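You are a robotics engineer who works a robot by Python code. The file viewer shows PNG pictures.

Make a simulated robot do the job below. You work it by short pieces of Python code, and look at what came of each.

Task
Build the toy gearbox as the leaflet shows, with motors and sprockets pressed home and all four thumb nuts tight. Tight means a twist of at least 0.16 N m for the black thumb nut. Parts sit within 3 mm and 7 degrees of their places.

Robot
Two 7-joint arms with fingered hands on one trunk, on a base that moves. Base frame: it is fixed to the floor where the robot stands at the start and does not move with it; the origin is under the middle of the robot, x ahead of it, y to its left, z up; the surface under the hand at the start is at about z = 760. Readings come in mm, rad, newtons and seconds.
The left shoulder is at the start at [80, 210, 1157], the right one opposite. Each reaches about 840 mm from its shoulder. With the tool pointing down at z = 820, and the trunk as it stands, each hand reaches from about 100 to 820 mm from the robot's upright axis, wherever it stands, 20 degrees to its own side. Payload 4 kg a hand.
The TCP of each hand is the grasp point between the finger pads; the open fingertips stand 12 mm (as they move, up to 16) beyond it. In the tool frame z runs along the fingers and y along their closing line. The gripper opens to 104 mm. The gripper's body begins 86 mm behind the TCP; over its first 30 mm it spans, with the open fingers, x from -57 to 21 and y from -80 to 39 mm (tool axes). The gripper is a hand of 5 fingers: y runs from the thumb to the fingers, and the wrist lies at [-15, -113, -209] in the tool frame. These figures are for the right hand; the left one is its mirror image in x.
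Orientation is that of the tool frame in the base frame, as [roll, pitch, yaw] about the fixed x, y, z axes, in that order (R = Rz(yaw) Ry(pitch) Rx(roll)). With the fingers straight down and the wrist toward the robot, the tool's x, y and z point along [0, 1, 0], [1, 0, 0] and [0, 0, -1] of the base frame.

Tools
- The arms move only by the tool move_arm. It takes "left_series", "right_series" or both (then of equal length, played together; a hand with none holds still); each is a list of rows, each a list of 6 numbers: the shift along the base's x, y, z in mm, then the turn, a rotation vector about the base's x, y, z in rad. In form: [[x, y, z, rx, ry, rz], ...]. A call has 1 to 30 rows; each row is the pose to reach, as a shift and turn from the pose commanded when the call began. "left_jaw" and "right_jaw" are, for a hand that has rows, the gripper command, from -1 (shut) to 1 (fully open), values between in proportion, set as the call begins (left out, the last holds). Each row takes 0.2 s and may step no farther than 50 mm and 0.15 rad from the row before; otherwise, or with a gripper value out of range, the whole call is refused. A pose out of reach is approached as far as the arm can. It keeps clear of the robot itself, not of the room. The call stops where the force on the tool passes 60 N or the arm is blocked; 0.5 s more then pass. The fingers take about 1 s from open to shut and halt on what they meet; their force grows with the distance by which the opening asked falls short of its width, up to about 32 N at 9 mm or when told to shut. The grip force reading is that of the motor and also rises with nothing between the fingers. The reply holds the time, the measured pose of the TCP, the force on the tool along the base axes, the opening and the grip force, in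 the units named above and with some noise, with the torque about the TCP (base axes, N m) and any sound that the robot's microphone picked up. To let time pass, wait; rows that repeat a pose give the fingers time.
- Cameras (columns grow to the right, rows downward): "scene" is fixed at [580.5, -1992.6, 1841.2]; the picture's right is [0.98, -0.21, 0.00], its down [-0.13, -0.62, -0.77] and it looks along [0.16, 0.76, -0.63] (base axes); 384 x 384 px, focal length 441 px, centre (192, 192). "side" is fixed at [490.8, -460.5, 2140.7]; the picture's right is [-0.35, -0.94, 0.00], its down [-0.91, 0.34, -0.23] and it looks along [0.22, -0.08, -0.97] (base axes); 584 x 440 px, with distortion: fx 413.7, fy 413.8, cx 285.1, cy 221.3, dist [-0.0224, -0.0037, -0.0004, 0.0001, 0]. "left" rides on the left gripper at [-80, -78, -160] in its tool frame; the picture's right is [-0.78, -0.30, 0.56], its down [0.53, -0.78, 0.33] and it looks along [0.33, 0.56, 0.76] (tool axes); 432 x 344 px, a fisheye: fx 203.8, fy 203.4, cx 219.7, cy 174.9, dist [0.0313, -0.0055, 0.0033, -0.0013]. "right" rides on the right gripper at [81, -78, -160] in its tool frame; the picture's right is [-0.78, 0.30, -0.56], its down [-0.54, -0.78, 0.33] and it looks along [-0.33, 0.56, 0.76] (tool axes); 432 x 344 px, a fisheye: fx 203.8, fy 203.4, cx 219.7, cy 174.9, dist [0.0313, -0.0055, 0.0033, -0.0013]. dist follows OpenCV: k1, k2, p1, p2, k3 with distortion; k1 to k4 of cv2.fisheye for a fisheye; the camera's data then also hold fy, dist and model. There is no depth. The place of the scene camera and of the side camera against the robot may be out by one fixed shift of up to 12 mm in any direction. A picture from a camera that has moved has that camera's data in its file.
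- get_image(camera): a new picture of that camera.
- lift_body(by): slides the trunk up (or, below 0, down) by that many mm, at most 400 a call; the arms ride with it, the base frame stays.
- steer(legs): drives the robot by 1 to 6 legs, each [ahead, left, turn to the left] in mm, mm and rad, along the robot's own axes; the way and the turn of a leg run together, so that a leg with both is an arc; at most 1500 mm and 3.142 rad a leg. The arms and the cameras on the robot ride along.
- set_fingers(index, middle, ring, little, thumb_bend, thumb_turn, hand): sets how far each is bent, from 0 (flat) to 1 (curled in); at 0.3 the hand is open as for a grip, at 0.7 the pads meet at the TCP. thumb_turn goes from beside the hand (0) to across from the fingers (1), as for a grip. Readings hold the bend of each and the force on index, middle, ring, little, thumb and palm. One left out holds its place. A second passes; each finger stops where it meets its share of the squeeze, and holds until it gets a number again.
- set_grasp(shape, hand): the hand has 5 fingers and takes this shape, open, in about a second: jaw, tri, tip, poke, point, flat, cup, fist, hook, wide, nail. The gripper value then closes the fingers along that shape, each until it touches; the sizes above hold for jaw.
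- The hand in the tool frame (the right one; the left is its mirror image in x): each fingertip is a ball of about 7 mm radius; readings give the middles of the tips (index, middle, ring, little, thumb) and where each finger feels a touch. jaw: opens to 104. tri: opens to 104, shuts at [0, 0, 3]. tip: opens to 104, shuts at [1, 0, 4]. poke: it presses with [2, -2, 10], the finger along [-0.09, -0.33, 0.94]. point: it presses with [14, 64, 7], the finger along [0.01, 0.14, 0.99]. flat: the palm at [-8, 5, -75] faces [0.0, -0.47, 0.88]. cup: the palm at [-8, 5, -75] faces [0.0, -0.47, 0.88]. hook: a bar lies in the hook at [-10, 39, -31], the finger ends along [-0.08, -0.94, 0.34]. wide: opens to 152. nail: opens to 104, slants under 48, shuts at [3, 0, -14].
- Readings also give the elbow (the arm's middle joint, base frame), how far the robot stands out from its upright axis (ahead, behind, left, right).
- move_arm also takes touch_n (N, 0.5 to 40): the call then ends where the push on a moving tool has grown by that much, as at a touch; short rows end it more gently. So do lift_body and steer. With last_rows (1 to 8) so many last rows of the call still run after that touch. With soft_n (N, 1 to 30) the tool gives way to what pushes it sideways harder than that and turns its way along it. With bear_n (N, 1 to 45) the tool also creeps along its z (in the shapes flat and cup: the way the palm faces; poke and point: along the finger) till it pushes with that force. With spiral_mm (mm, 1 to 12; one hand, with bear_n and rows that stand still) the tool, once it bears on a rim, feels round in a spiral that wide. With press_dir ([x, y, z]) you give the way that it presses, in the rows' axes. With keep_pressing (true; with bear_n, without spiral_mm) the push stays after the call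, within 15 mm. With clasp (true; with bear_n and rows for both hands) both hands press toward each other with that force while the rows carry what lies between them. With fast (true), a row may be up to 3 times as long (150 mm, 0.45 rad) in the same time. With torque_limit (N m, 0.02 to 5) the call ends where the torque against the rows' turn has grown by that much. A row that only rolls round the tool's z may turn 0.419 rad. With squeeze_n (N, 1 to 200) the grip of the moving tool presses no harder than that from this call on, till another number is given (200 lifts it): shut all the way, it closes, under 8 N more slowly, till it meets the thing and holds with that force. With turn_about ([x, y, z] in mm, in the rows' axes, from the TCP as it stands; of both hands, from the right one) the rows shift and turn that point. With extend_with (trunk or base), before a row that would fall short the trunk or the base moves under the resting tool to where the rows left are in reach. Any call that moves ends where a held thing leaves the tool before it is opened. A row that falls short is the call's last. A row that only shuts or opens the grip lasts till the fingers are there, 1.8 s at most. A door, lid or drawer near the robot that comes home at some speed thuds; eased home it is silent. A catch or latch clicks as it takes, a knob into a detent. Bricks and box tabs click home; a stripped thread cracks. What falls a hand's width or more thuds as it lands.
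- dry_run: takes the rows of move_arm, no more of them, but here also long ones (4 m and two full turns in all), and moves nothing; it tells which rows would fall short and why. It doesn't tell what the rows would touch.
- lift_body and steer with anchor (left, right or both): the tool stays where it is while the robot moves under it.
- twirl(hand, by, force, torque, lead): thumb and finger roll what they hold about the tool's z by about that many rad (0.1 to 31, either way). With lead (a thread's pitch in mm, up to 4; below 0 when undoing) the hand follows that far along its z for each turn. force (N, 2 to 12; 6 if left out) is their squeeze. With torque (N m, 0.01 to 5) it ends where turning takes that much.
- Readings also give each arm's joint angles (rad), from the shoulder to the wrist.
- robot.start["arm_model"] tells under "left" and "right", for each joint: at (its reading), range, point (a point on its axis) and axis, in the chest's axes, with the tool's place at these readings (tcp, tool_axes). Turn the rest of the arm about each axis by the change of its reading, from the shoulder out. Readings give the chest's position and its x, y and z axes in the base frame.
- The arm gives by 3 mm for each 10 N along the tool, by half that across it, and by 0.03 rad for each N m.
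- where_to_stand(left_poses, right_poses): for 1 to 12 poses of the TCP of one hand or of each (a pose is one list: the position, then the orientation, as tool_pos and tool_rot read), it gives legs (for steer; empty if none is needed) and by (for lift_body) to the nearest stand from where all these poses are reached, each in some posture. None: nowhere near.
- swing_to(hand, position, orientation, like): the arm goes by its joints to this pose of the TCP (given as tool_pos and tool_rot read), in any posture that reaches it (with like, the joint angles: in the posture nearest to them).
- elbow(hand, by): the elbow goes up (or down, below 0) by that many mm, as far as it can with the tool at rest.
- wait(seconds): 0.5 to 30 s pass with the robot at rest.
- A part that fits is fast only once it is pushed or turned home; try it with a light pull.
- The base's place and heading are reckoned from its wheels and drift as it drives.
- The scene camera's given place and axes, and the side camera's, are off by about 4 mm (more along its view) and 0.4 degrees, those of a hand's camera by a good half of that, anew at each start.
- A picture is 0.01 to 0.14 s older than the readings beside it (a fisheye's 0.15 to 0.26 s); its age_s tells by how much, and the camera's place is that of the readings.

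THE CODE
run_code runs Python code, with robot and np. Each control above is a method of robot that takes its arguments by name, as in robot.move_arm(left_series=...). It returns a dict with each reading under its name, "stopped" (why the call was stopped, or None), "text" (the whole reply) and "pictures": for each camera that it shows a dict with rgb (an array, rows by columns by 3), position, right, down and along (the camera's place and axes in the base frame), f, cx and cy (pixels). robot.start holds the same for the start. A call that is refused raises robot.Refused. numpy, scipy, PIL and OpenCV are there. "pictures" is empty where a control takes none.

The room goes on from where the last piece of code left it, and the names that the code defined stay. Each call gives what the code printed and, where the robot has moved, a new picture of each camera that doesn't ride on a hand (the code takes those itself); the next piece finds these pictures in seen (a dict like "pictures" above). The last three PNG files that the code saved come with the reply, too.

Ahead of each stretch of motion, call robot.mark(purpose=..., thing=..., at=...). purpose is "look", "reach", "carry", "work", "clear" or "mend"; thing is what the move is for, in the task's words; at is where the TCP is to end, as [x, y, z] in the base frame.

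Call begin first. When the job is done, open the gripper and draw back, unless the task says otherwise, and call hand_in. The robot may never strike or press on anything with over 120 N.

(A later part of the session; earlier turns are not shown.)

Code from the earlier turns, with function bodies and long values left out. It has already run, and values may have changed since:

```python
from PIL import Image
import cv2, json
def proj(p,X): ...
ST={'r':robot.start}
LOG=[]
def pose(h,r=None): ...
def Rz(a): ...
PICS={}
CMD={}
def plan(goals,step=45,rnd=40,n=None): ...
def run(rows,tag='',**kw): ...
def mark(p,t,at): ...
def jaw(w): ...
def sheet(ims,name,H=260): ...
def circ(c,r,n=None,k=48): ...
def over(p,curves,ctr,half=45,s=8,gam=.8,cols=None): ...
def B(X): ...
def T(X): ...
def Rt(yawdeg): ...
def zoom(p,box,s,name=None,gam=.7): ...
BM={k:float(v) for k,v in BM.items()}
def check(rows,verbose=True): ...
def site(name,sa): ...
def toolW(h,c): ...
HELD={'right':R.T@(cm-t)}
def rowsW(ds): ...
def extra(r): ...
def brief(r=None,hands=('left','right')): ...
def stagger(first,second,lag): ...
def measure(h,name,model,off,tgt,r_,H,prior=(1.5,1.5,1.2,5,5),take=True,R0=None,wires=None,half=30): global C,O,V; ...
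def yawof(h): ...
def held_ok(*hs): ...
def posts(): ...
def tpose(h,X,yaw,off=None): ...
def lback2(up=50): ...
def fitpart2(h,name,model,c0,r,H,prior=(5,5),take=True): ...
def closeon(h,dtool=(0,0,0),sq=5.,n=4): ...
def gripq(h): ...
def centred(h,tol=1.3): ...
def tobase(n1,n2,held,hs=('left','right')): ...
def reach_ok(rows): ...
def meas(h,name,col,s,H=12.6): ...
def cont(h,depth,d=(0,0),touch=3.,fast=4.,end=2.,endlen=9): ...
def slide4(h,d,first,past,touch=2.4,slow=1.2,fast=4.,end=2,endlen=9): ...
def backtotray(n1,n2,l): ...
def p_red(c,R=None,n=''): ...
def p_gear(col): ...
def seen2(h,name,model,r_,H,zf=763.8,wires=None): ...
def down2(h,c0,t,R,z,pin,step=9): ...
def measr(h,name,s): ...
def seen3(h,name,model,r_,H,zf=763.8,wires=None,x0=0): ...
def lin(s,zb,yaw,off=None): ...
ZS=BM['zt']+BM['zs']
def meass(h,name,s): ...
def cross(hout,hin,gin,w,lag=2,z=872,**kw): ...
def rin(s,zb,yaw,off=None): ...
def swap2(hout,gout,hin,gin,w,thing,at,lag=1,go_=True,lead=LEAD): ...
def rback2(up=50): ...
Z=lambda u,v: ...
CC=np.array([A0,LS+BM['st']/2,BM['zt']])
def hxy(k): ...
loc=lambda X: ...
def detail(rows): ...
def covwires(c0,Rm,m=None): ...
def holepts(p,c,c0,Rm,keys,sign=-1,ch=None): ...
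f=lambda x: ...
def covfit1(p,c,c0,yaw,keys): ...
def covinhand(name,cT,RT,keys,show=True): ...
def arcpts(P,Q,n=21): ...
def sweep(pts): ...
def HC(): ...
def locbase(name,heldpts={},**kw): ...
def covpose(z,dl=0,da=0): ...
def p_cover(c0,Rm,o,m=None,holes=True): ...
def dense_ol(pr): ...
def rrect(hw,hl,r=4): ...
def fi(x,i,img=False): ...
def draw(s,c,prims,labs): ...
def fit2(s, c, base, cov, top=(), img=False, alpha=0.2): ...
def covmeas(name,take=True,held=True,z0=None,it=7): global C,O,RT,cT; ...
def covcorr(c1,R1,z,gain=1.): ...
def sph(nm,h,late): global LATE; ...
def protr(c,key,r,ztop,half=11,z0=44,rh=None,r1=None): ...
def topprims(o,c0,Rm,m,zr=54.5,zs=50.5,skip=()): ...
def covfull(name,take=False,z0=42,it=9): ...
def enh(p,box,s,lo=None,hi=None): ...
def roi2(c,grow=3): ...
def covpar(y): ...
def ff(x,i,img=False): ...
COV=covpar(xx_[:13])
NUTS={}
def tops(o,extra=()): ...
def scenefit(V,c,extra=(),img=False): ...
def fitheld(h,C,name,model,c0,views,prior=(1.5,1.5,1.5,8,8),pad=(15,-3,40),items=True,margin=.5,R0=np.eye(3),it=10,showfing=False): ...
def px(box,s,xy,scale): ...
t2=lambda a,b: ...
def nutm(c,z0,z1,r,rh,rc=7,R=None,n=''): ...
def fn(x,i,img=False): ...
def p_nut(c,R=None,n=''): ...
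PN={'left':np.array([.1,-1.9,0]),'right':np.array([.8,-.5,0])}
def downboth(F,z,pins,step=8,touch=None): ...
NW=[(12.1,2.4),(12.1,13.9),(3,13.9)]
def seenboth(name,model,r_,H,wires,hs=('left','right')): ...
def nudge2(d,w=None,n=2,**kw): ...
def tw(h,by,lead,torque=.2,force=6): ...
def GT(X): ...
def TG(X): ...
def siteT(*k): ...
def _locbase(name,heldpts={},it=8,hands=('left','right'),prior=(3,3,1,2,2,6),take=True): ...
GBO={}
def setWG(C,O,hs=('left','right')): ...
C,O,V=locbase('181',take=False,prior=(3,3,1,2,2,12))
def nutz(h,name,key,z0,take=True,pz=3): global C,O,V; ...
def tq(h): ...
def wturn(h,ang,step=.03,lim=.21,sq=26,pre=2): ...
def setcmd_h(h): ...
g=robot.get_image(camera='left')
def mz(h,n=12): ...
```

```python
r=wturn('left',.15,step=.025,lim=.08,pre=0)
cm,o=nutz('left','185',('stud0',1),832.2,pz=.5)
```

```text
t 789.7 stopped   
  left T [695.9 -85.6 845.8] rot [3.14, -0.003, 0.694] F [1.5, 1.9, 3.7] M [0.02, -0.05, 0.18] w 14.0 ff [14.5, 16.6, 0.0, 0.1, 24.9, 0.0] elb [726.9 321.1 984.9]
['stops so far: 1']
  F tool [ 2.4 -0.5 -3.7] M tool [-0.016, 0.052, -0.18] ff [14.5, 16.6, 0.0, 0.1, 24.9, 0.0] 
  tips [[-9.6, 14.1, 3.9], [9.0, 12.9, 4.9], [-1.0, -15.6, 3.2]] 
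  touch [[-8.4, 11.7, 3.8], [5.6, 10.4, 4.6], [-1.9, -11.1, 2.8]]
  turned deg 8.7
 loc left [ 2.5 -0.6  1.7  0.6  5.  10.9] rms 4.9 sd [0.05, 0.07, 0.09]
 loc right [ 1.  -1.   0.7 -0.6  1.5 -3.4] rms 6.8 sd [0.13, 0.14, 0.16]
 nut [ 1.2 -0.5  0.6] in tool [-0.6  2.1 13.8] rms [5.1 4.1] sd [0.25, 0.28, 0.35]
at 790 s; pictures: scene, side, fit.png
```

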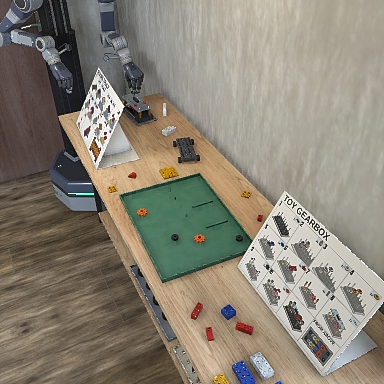

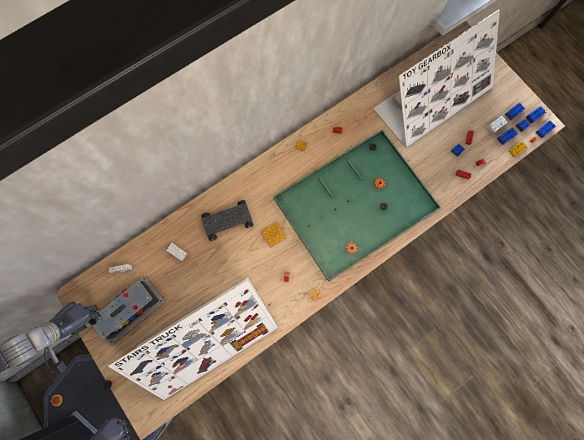

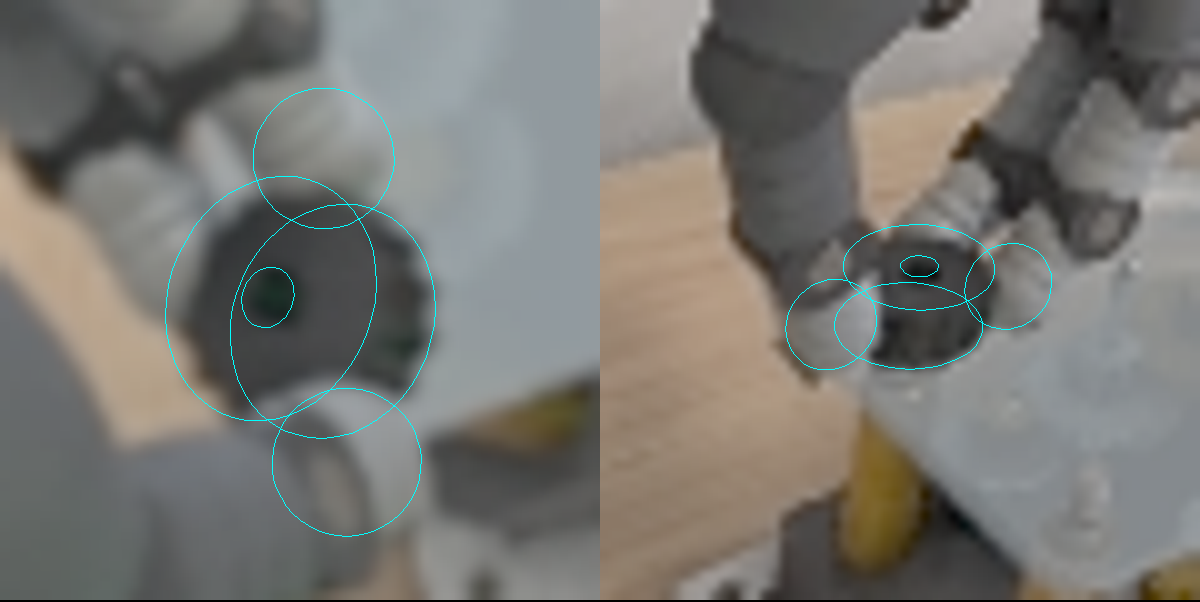

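```python
from scipy.ndimage import map_coordinates
def ribs(name,h,key,z=12.,rr=(11.3,11.7,12.1,12.5),dc=(0,0)):
    Cx,Ox,Vx=CACHE.get(name) or CACHE.setdefault(name,locbase(name,{},take=False)); c=Cx[h]; s=site(*key); a=np.radians(np.arange(0,360,1.)); I=np.asarray(c['rgb'],np.float32).mean(2)
    out=[]
    for r_ in rr:
        uv=proj(c,np.c_[s[0]+dc[0]+r_*np.cos(a),s[1]+dc[1]+r_*np.sin(a),np.full(360,832.2+z)]); out.append(map_coordinates(I,uv[:,::-1].T,order=3))
    return np.array(out)
CACHE={}
rr=np.arange(8,16,.1); ims=[]
for n in('181','183','184','185'):
    P=ribs(n,'left',('stud0',1),z=8,rr=rr); ims.append(cv2.resize((255*(P/255)**.6).clip(0,255).astype(np.uint8),None,fx=4,fy=2))
Image.fromarray(np.concatenate(ims,0)).save('fit.png')
sheet([zoom(PICS['l'+n],(208,188,258,238),10,gam=.5) for n in('183','184','185')],'fit2.png',480)
```

```text
loc left [ 0.6 -1.5 -0.   2.5 -3.  -2.1] rms 5.4 sd [0.05, 0.07, 0.14]
 loc right [ 0.2  0.5  0.8 -1.2  1.5 -4. ] rms 7.0 sd [0.13, 0.14, 0.15]
 loc left [ 0.1 -2.   2.5  2.3  9.7 -5.7] rms 5.3 sd [0.05, 0.07, 0.13]
 loc right [ 0.5  0.3  0.9 -0.2 -0.9 -2.1] rms 6.9 sd [0.12, 0.15, 0.15]
 loc left [ 2.3 -0.9  0.9 -3.8 10.8  2.1] rms 5.1 sd [0.05, 0.07, 0.11]
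 loc right [-0.4  0.2  1.7  1.2  0.9  0.4] rms 6.8 sd [0.13, 0.14, 0.16]
 loc left [ 2.4 -1.   1.  -3.5  1.7  8.6] rms 5.1 sd [0.06, 0.07, 0.1]
 loc right [ 0.6 -1.   0.9 -0.5  0.6 -4.3] rms 6.9 sd [0.13, 0.14, 0.17]
at 790 s; pictures: fit.png, fit2.png
```

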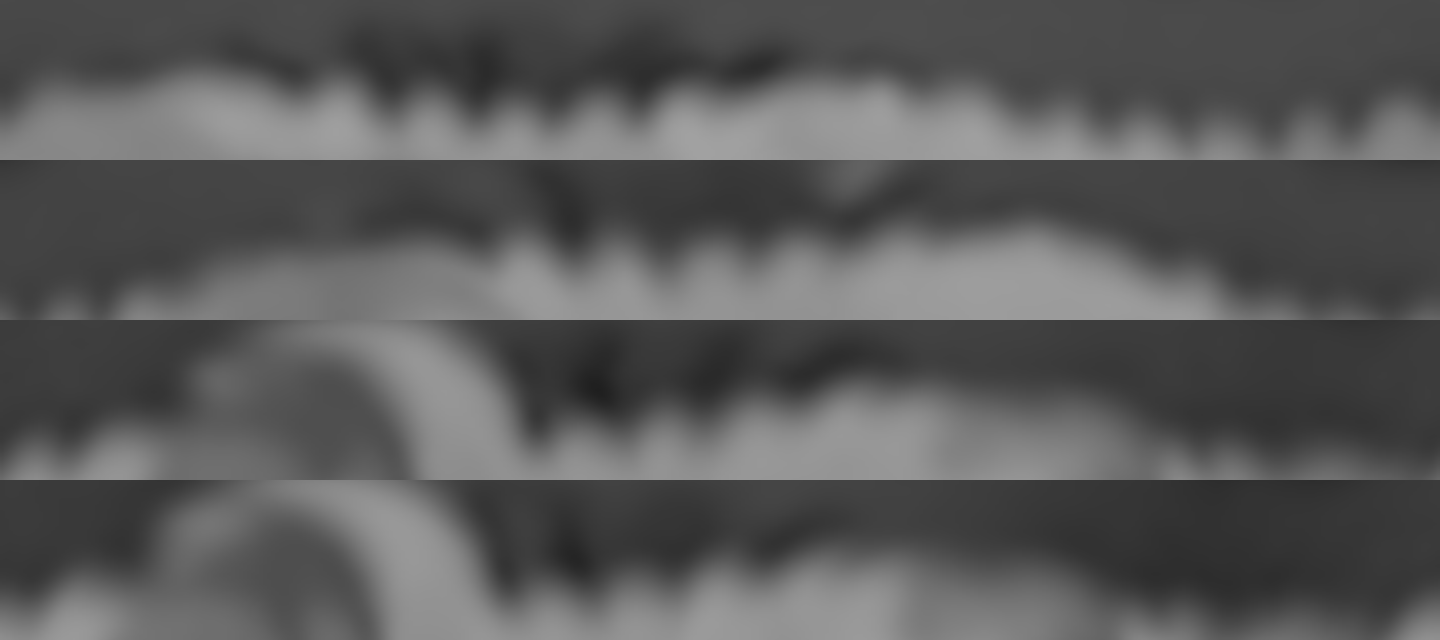

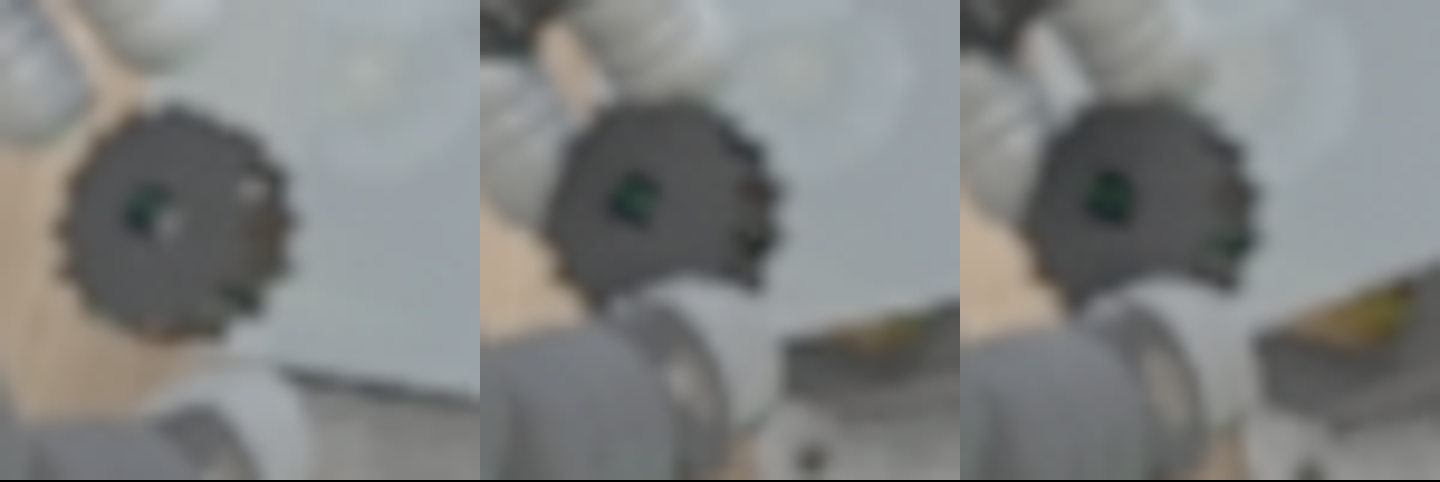

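```python
r=wturn('left',.225,step=.0375,lim=.09,pre=0)
cm,o=nutz('left','186',('stud0',1),832.2,pz=.5)
ims=[]
for n in('185','186'):
    P=ribs(n,'left',('stud0',1),z=8,rr=rr); ims.append(cv2.resize((255*(P/255)**.6).clip(0,255).astype(np.uint8),None,fx=4,fy=2))
Image.fromarray(np.concatenate(ims,0)).save('fit2.png')
```

```text
t 791.4 stopped   
  left T [696.5 -84.7 846.4] rot [3.142, -0.002, 0.469] F [1.5, 1.0, 1.6] M [-0.02, -0.04, 0.22] w 14.3 ff [15.3, 18.2, 0.0, 0.0, 25.4, 0.0] elb [726.9 320.8 986.8]
['stops so far: 1']
  F tool [ 1.8 -0.2 -1.6] M tool [-0.035, 0.027, -0.22] ff [15.3, 18.2, 0.0, 0.0, 25.4, 0.0] 
  tips [[-7.4, 15.7, 4.4], [9.0, 12.9, 4.9], [0.2, -16.8, 3.0]] 
  touch [[-5.7, 13.0, 3.9], [5.3, 10.5, 3.7], [-0.2, -11.4, 2.7]]
  turned deg 12.9
 loc left [ 1.8 -1.4  0.6 -0.1 -1.5 -0.7] rms 5.0 sd [0.06, 0.09, 0.15]
 loc right [-0.1 -0.3  1.5  0.6  0.6 -2.9] rms 6.8 sd [0.12, 0.14, 0.15]
 nut [ 0.9 -0.6  0.8] in tool [-0.5  1.5 12.9] rms [5.2 4.7] sd [0.25, 0.28, 0.31]
 loc left [ 1.7 -1.5  0.5 -0.5 -3.4  0.6] rms 5.1 sd [0.07, 0.1, 0.18]
 loc right [-0.1 -0.3  1.2 -0.4  2.4 -1.7] rms 6.9 sd [0.12, 0.14, 0.16]
at 791 s; pictures: scene, side, fit.png, fit2.png
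```

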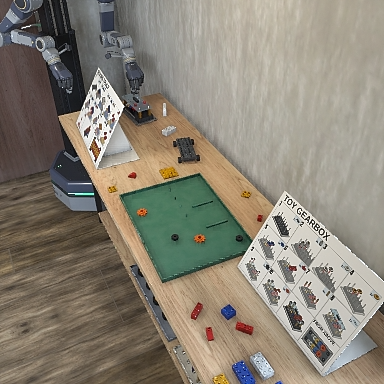

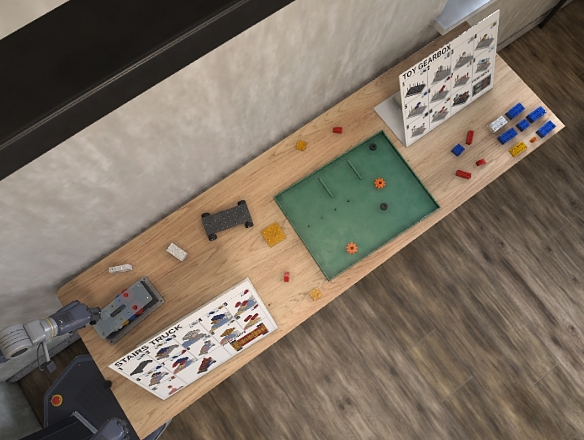

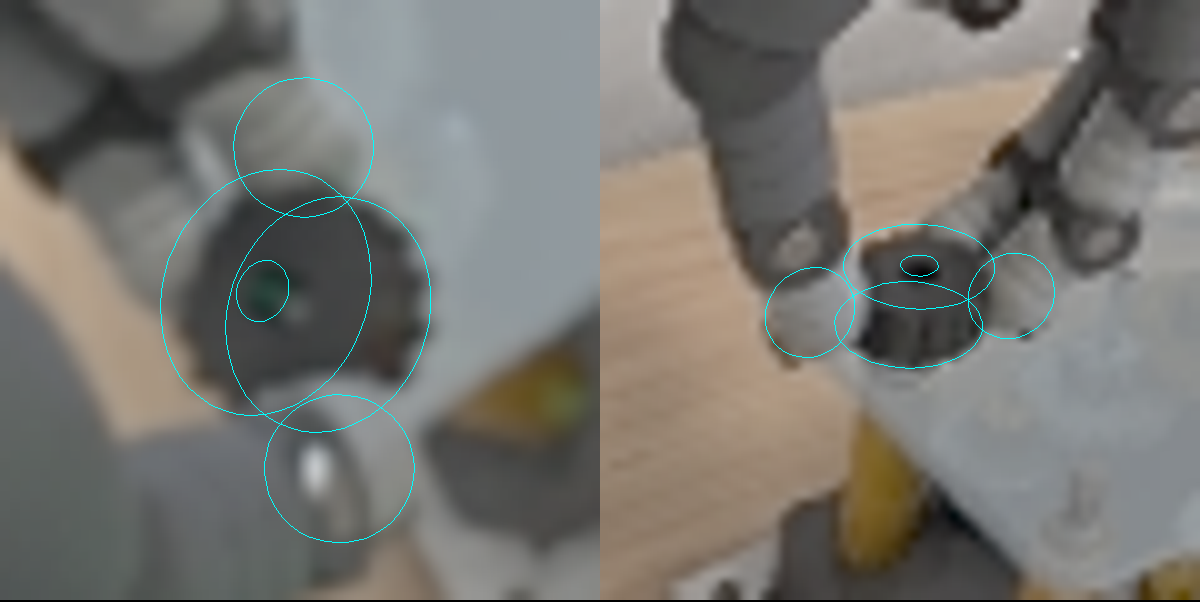

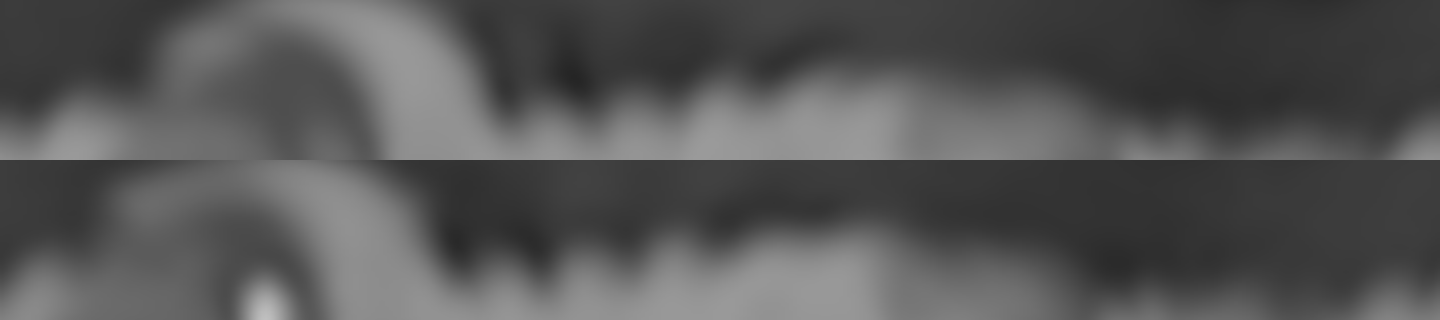

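```python
NUTS['stud0',1]=832.4-BM['zt']
X=np.array([517.8,3.2])
gl=lback2(40); ra=plan({'left':gl},45,25); lead=((0,0,0),(0,0,.3),(0,0,1),(0,0,2.5)); ra['left']=np.r_[rowsW(lead),ra['left'][ra['left'][:,2]>2.6]]
gr=[tpose('right',[X[0]-12,X[1]-2,845],-30,PN['right']),tpose('right',[*X,801],-25,PN['right'])]
rb=plan({'right':gr},40,30); rows=stagger(ra,rb,2); print(len(rows['left'])); check(rows); assert reach_ok(rows)
mark('mend','black thumb nut',gr[-1][0]); r=run(rows,left_jaw=jaw(40),right_jaw=jaw(35)); brief()
F={'right':fitpart2('right','187',p_nut,[*X,761.5],12.4,13.8)}; gripq('right')
sheet(F['right'][3]+[zoom(PICS['r187'],(130,150,270,290),4)],'fit.png',500)
```

```text
13
left leaf/wall/table [127.3  39.4 171.3] ik 0.0 elbow [ 658.5  493.9 1074.9]
right leaf/wall/table [ 43.3 301.  206.3] ik 0.0 elbow [ 187.4  239.5 1025.3]
arm-arm 123
t 795.8 stopped   
  left T [776.   96.7 887. ] rot [-3.139, 0.001, 0.775] F [0.3, 1.1, 0.1] M [0.01, 0.01, -0.02] w 39.6 ff [0.0, 0.0, 0.0, 0.0, 0.0, 0.2] elb [ 657.9  493.2 1076.4]
  right T [517.4   2.8 800.1] rot [-3.138, -0.002, 1.636] F [-0.2, -0.3, -0.7] M [0.01, 0.0, -0.03] w 35.7 ff [0.0, 0.0, 0.1, 0.0, 0.0, 0.1] elb [ 183.8  234.4 1025.6]
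 part right [517.7   4.  761.5] in tool [ 1.3 -0.  38.1] tool z 799.6 rms 6.4
  right w 35.7 F 0.0 0.0 tips [ 0.3 25.4  3.8] [ -0.1 -25.6   3.2] mid [ 0.1 -0.1  3.5] touch None None
at 796 s; pictures: scene, side, fit.png
```

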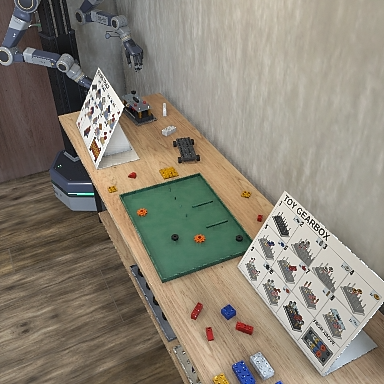

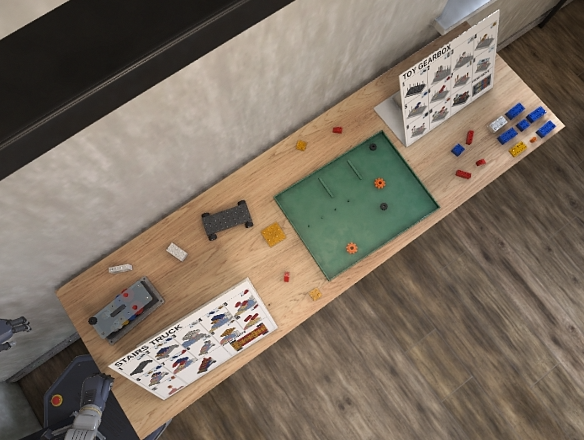

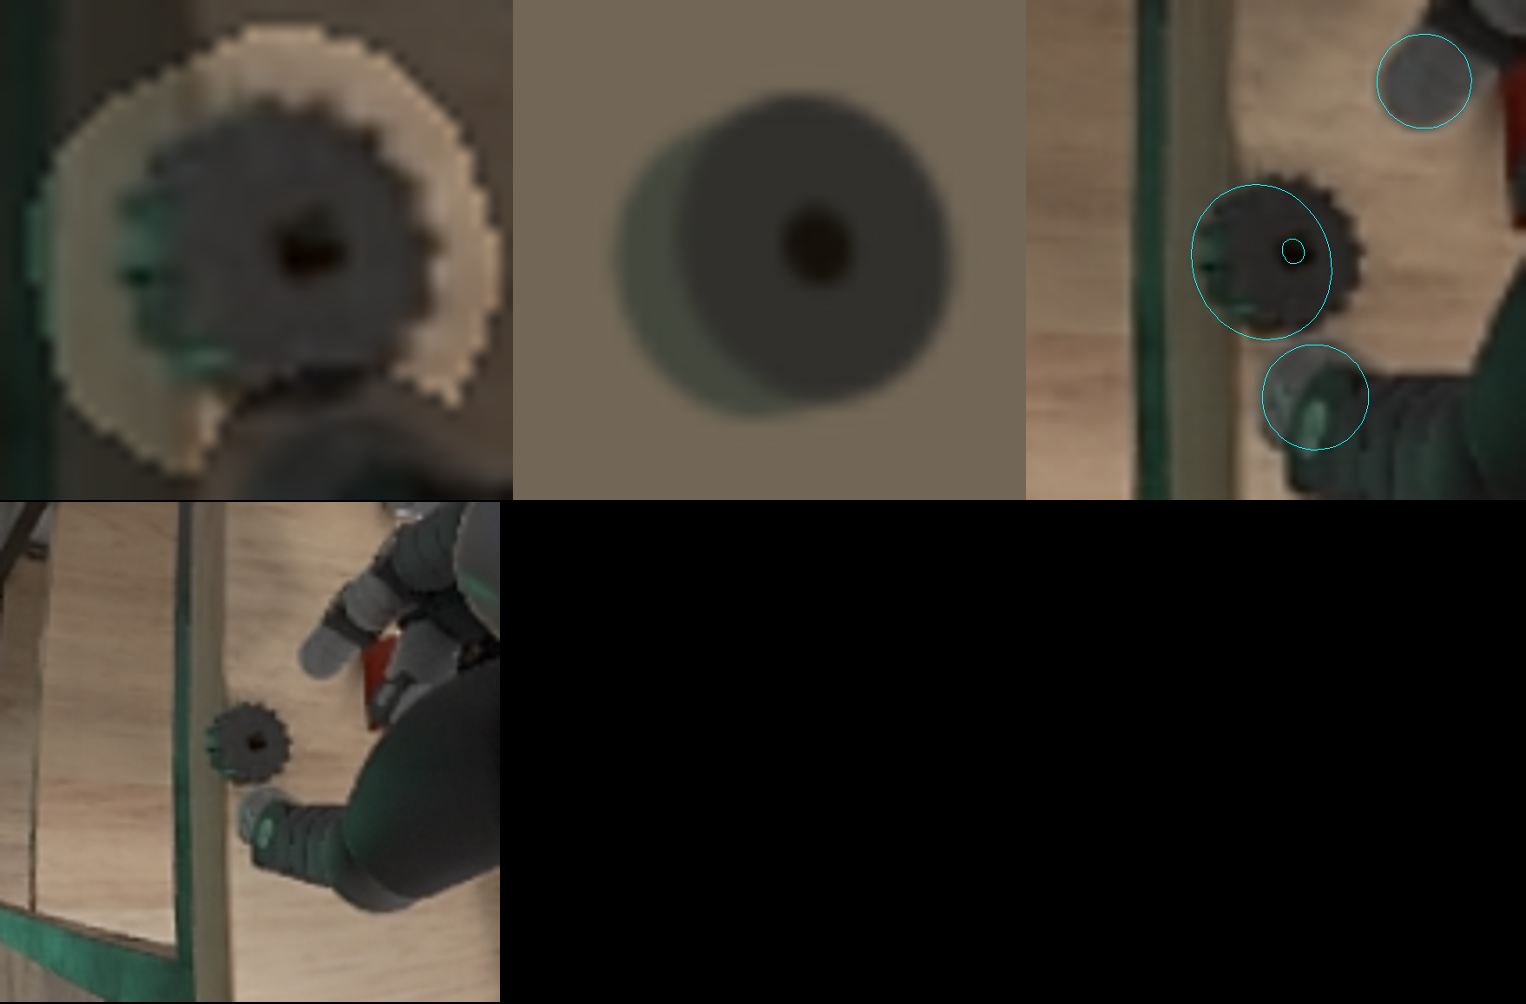

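```python
mark('mend','black thumb nut',B([517.7,4,775]))
r=downboth(F,761.5+13.2,{'right':np.array([.5,-1.4,0])},step=7)
o=seen3('right','188',p_nut,12.4,14,zf=761.5,wires=NW); gripq('right')
```

```text
{'right': array([  1.5,   0.3, -24.9])}
t 797.3 stopped   
  left T [776.   96.7 887.1] rot [-3.139, 0.001, 0.775] F [0.2, -0.4, 0.3] M [0.0, 0.0, -0.02] w 39.6 ff [0.0, 0.0, 0.1, 0.1, 0.0, 0.0] elb [ 657.9  493.2 1076.4]
  right T [520.3   4.6 775.9] rot [-3.138, -0.002, 1.636] F [-0.1, 0.2, 0.1] M [0.01, -0.01, 0.01] w 35.7 ff [0.0, 0.0, 0.0, 0.0, 0.0, 0.0] elb [ 186.9  233.  1022.1]
 in hand right [-0.9 -2.  14.3] tilt deg [0. 0.] rms 6.0 [0.2 0.2 0.1 0.5 0.5]
  right w 35.7 F 0.0 0.0 tips [ 0.3 25.4  3.8] [ -0.1 -25.6   3.2] mid [ 0.1 -0.1  3.5] touch None None
at 797 s; pictures: scene, side, fit.png
```

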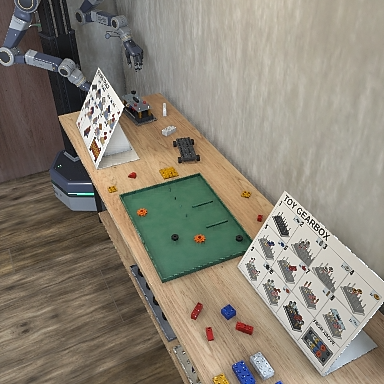

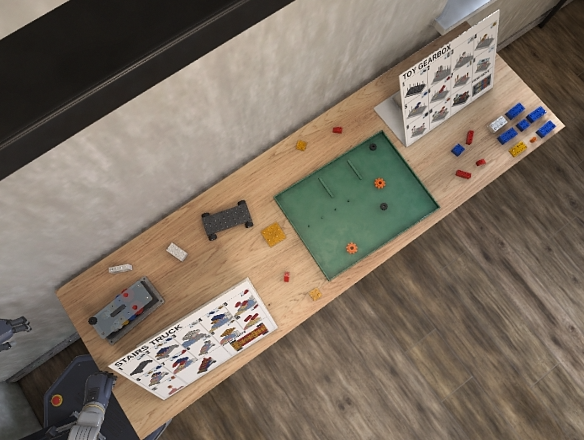

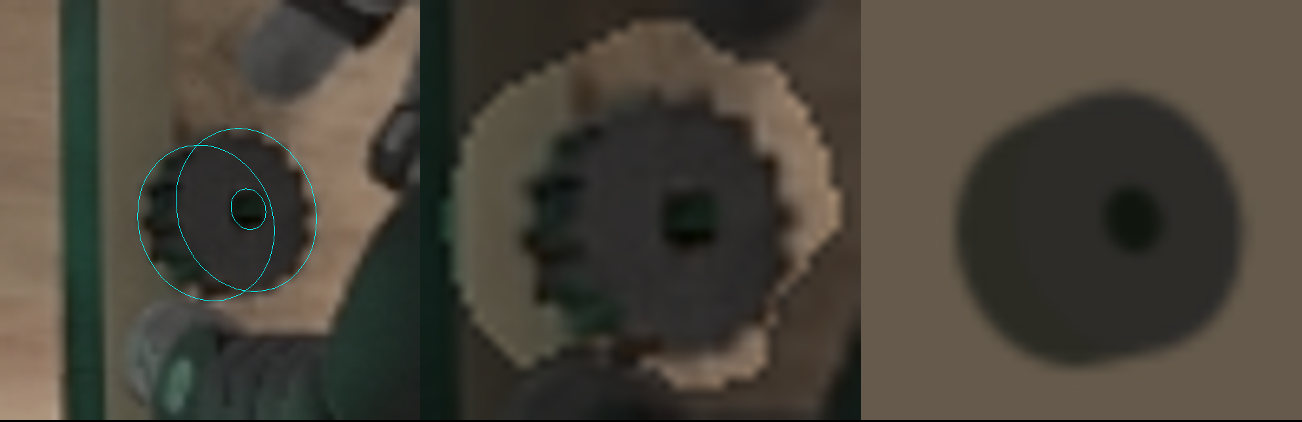

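```python
r=closeon('right',(-1.2,-.4,.5),sq=5,n=5); gripq('right'); ok=centred('right')
```

```text
t 798.8 stopped   
  right T [517.6   2.9 774.7] rot [-3.138, -0.002, 1.636] F [0.5, 0.8, -0.1] M [0.03, 0.0, -0.03] w 18.2 ff [5.0, 0.0, 0.0, 0.2, 5.0, 0.1] elb [ 187.2  232.7 1025.5]
  right w 18.2 F 5.0 5.0 tips [ 0.5 16.6  4.1] [  0.3 -18.6   3.2] mid [ 0.4 -1.   3.6] touch [-0.7, 11.7, 4.1] [0.9, -13.0, 3.6]
  touch offset -0.3
at 799 s; pictures: scene, side
```

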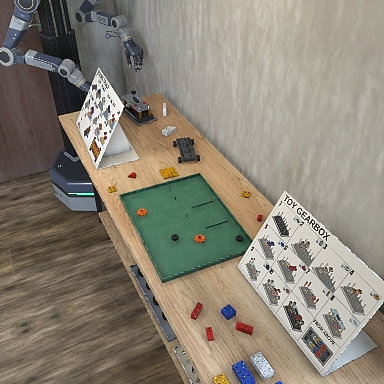

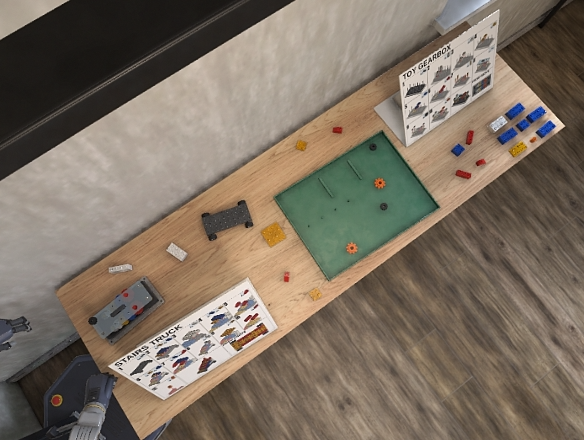

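```python
HELD['right']=np.array([.2,-.6,13.2]); s=siteT('stud1',-1); t=T(CMD['right'][0])
def Gr(yw): return [(B([t[0],t[1]-2,835]),Rt(-25))]+[(B((560,10,884)),Rt(-72))]+rin(s,ZS+5,yw)[1:]
for yw in(-100,-110,-120,-140,-160,-175):
    rows=plan({'right':Gr(yw)},42,30); print(yw,len(rows['right']),end=' '); check(rows)
    x=robot.dry_run(right_series=rows['right'][:30].tolist())['text']; print('   ','fall short' in x)
```

```text
-100 19 right leaf/wall/table [ 40.  104.  170.6] ik 0.0 elbow [ 442.4   58.8 1036.4]
arm-arm 25
    False
-110 21 right leaf/wall/table [ 46.5  94.7 170.7] ik 0.0 elbow [ 455.9   50.8 1047.4]
arm-arm 22
    False
-120 22 right leaf/wall/table [ 54.8  88.4 170.7] ik 0.0 elbow [ 471.3   41.6 1061.9]
arm-arm 22
    False
-140 24 right leaf/wall/table [ 71.7  85.8 170.9] ik 0.0 elbow [ 506.6   18.6 1107.7]
arm-arm 22
    False
-160 26 right leaf/wall/table [ 71.8  73.6 170.7] ik 15.3 elbow [ 529.4    0.3 1156.3]
arm-arm 21
    True
-175 28 right leaf/wall/table [ 71.8  63.4 170.7] ik 34.5 elbow [ 530.9   -1.9 1161.8]
arm-arm 21
    True
at 799 s; pictures: scene, side
```

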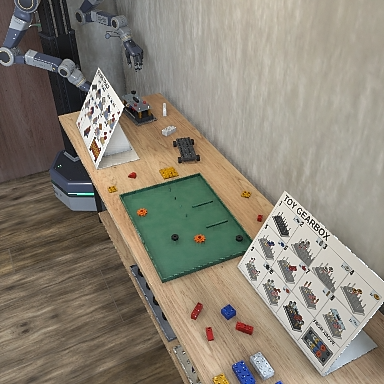

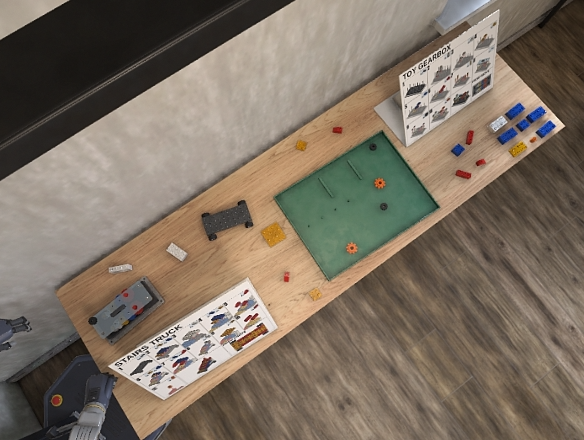

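```python
best=None
for wp in((560,10),(565,-10),(580,-20),(560,-20),(545,-10)):
  for y2 in(-62,-72):
    G=[(B([t[0],t[1]-2,835]),Rt(-25)),(B((*wp,884)),Rt(y2))]+rin(s,ZS+5,-110)[1:]
    rows=plan({'right':G},42,30); print(wp,y2,end=' '); check(rows)
```

```text
(560, 10) -62 right leaf/wall/table [ 48.5  94.7 170.9] ik 0.0 elbow [ 459.1   54.4 1047.4]
arm-arm 25
(560, 10) -72 right leaf/wall/table [ 46.5  94.7 170.7] ik 0.0 elbow [ 455.9   50.8 1047.4]
arm-arm 22
(565, -10) -62 right leaf/wall/table [ 51.1  94.7 170.7] ik 0.0 elbow [ 463.4   59.1 1047.5]
arm-arm 35
(565, -10) -72 right leaf/wall/table [ 49.   94.7 170.8] ik 0.0 elbow [ 460.    55.4 1047.4]
arm-arm 34
(580, -20) -62 right leaf/wall/table [ 53.   94.7 170.6] ik 0.0 elbow [ 466.6   62.4 1047.8]
arm-arm 36
(580, -20) -72 right leaf/wall/table [ 51.   94.7 170.8] ik 0.0 elbow [ 463.2   58.9 1047.5]
arm-arm 36
(560, -20) -62 right leaf/wall/table [ 51.9  94.7 170.7] ik 0.0 elbow [ 464.7   60.5 1047.6]
arm-arm 44
(560, -20) -72 right leaf/wall/table [ 49.8  94.7 170.7] ik 0.0 elbow [ 461.3   56.8 1047.4]
arm-arm 44
(545, -10) -62 right leaf/wall/table [ 49.8  94.7 171. ] ik 0.0 elbow [ 461.3   56.8 1047.4]
arm-arm 44
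(545, -10) -72 right leaf/wall/table [ 47.7  94.7 170.6] ik 0.0 elbow [ 457.9   53.1 1047.4]
arm-arm 44
at 799 s; pictures: none, as the robot has not moved
```

```python
G=[(B([t[0],t[1]-2,835]),Rt(-25)),(B((556,-18,884)),Rt(-64))]+rin(s,ZS+5,-110)[1:]
rows=plan({'right':G},42,30); check(rows); assert reach_ok(rows)
mark('carry','black thumb nut',G[-1][0]); r=run(rows); brief(hands=('right',)); held_ok('right'); gripq('right'); centred('right')
sg=site('stud1',-1)
cm,Rm=measure('right','189',p_nut,HELD['right'],np.r_[sg[:2],ZS],12.4,14,prior=(.8,.8,.6,.7,.7),wires=NW)
```

```text
right leaf/wall/table [ 51.   94.7 170.9] ik 0.0 elbow [ 463.2   58.9 1047.5]
arm-arm 44
t 804.1 stopped   
  right T [ 657.  -257.1  856.6] rot [3.14, -0.002, 0.158] F [0.5, -0.6, 0.0] M [-0.02, 0.0, 0.0] w 17.7 ff [4.9, 0.0, 0.1, 0.0, 4.9, 0.0] elb [ 456.2   55.7 1042.3]
 held [('right', 17.7, 4.9, 4.9)]
  right w 17.7 F 4.9 4.9 tips [ 0.5 16.6  4.1] [  0.3 -18.6   3.2] mid [ 0.4 -1.   3.6] touch [-0.2, 11.6, 4.3] [1.0, -13.4, 2.9]
  touch offset 0.0
 loc left [ 0.9 -1.   2.1  2.3  1.1 -2. ] rms 6.5 sd [0.09, 0.21, 0.21]
 loc right [  1.5  -1.1  -1.7 -12.   12.7   3.9] rms 8.1 sd [0.05, 0.06, 0.12]
 off target [ 2.5 -0.1  3. ] axis tilt deg [0.7 0.8] in tool [ 0.7 -0.9 13.8] rms [7.5 6.4] sd [0.27, 0.17, 0.39]
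at 804 s; pictures: scene, side, fit.png
```

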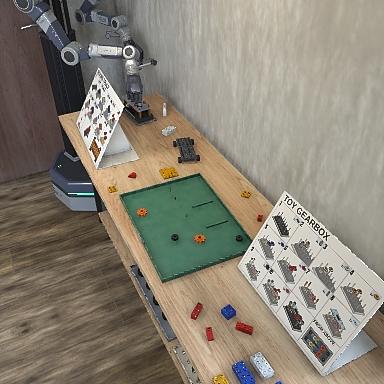

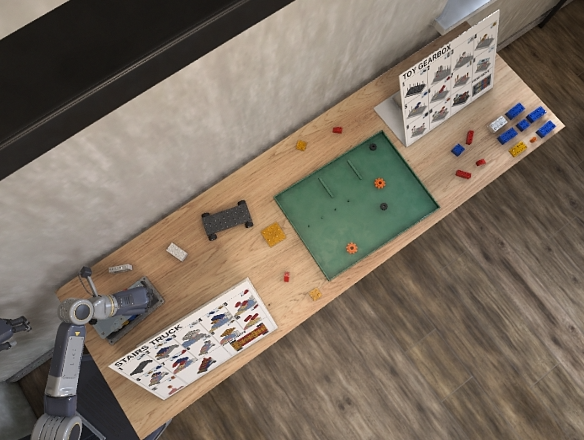

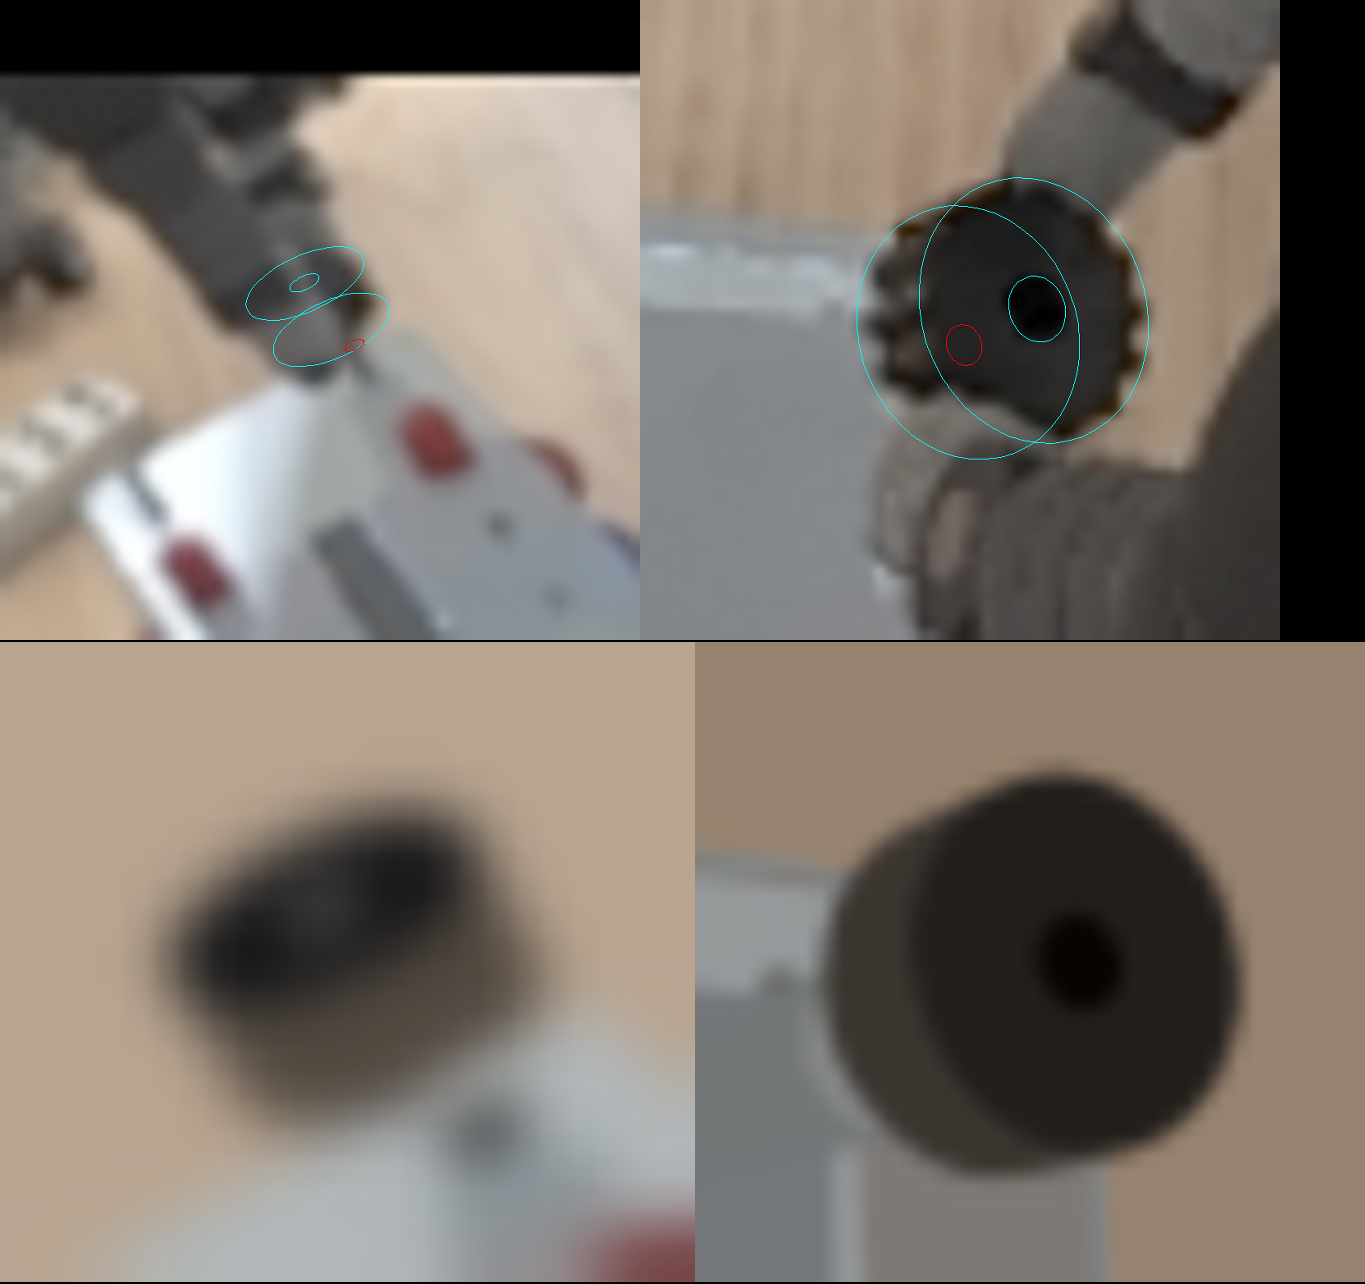

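```python
def covcurves(z=None):
    c1,R1,m,zr,zs=COV; ol=rrect(m['hw'],m['hl'],m['rc']); ol=np.r_[ol,ol[:1]]
    cv=[c1+(ol+[0,0,m['th']/2])@R1.T]
    for sa in(1,-1):
        for k,r_,zz in(('stud1',2.8,45.3),('stud1',1.4,51),('red',5.8,45.3),('red',4.6,54.5),('blue',1.5,45.3),('yellow',1.5,45.3)): cv.append(circ(site(k,sa)+[0,0,zz],r_))
    return cv
sheet([V['right'].I*(.5+.5*V['right'].W[...,None]),scenefit(V['right'],C['right'],img=True)],'fit.png',640)
sheet([over(C['right'],covcurves(),CC+[5,-60,45],half=62,s=8,gam=.6)],'fit2.png',992)
print(toolW('right',C['right'])[0],TG(T(ST['r']['right_tool_pos'])))
```

```text
[ 656.7 -259.6  856.4] [ 654.1 -258.8  856.6]
at 804 s; pictures: fit.png, fit2.png
```

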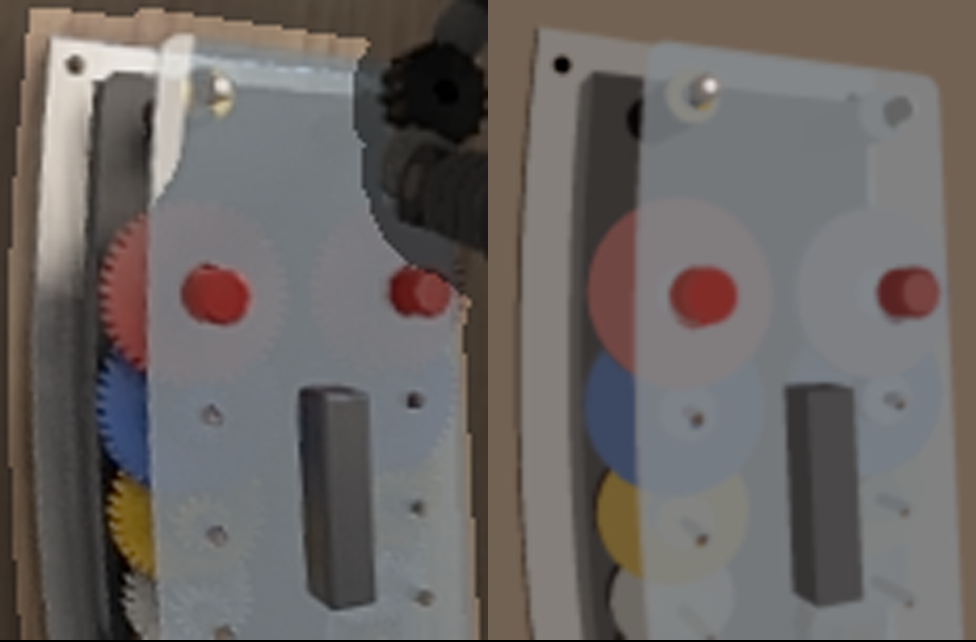

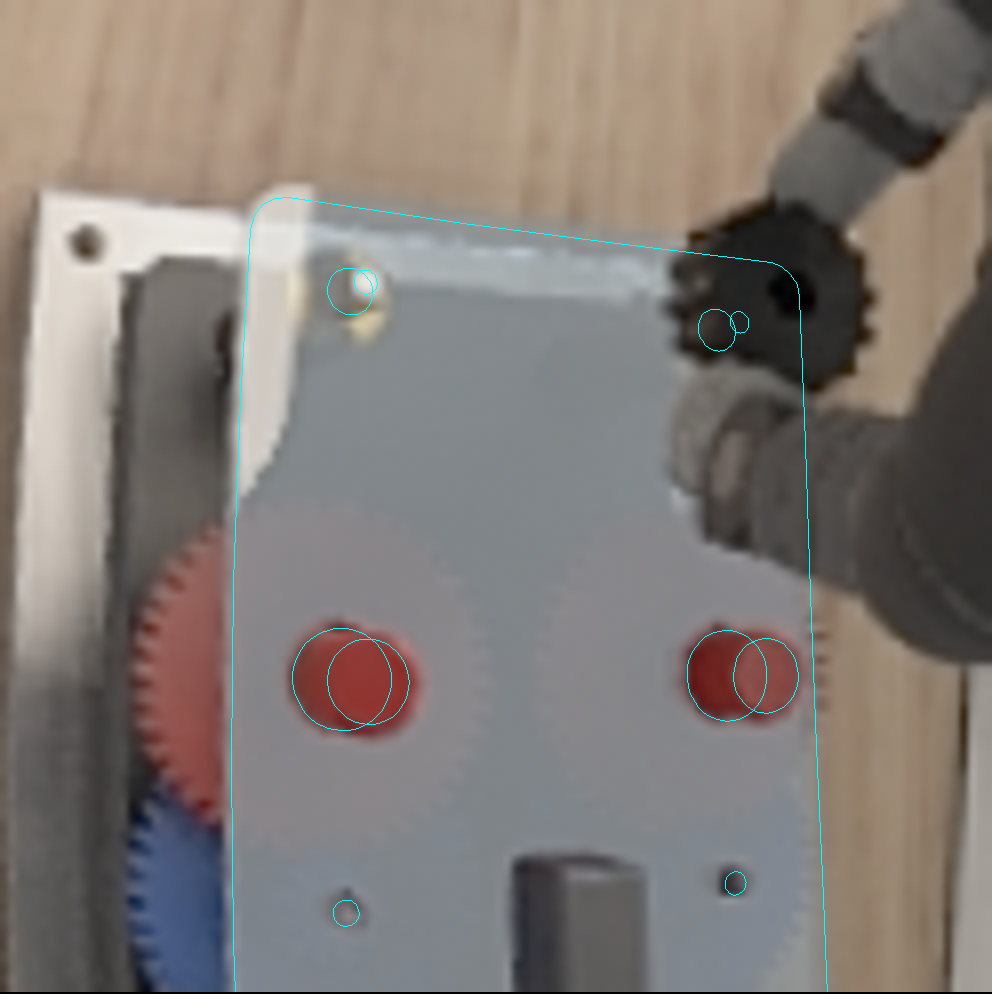

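```python
d=Rz(GBO['th'])[:2,:2]@(sg[:2]-cm[:2])*.92; first=cm[2]-ZS+.5
mark('carry','black thumb nut',B([s[0],s[1],ZS+9]))
w=slide4('right',d,first,6,touch=2.2,slow=1.,end=1.2); tq('right')
cm,Rm=measure('right','190',p_nut,HELD['right'],np.r_[sg[:2],ZS],12.4,14,prior=(1,1,1.,.7,.7),wires=NW)
```

```text
t 806.2 stopped stopped in row 8 (right hand): the force on the tool changed by as muc  
  right T [ 656.  -256.9  850.8] rot [3.14, -0.002, 0.158] F [1.6, -1.0, -0.6] M [-0.02, 0.0, -0.01] w 20.2 ff [5.7, 0.0, 0.0, 0.1, 4.9, 0.0] elb [ 455.8   57.9 1042.4]
  went 5.8 past tip 2.3 of 6
  right w 20.2 F 5.7 4.9 tips [ 0.5 16.6  4.1] [  0.3 -18.6   3.2] mid [ 0.4 -1.   3.6] touch [0.4, 11.4, 3.7] [0.3, -12.8, 1.8]
  F tool [1.4 1.2 0.6] M tool [-0.02, -0.003, 0.01] ff [5.7, 0.0, 0.0, 0.1, 4.9, 0.0] 
  tips [[0.5, 16.6, 4.1], [-7.3, -3.4, -57.4], [0.3, -18.6, 3.2]] 
  touch [[0.4, 11.4, 3.7], None, [0.3, -12.8, 1.8]]
 loc left [ 1.  -1.5  2.1  0.8  0.1 -2.6] rms 6.4 sd [0.09, 0.32, 0.29]
 loc right [-0.2 -0.5 -1.7 -5.   6.2  2.2] rms 8.1 sd [0.05, 0.06, 0.1]
 off target [-1.5 -0.  -4.2] axis tilt deg [0.2 0.5] in tool [ 0.5 -0.5 14.4] rms [7.9 6.7] sd [0.36, 0.19, 0.53]
at 806 s; pictures: scene, side, fit.png
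```

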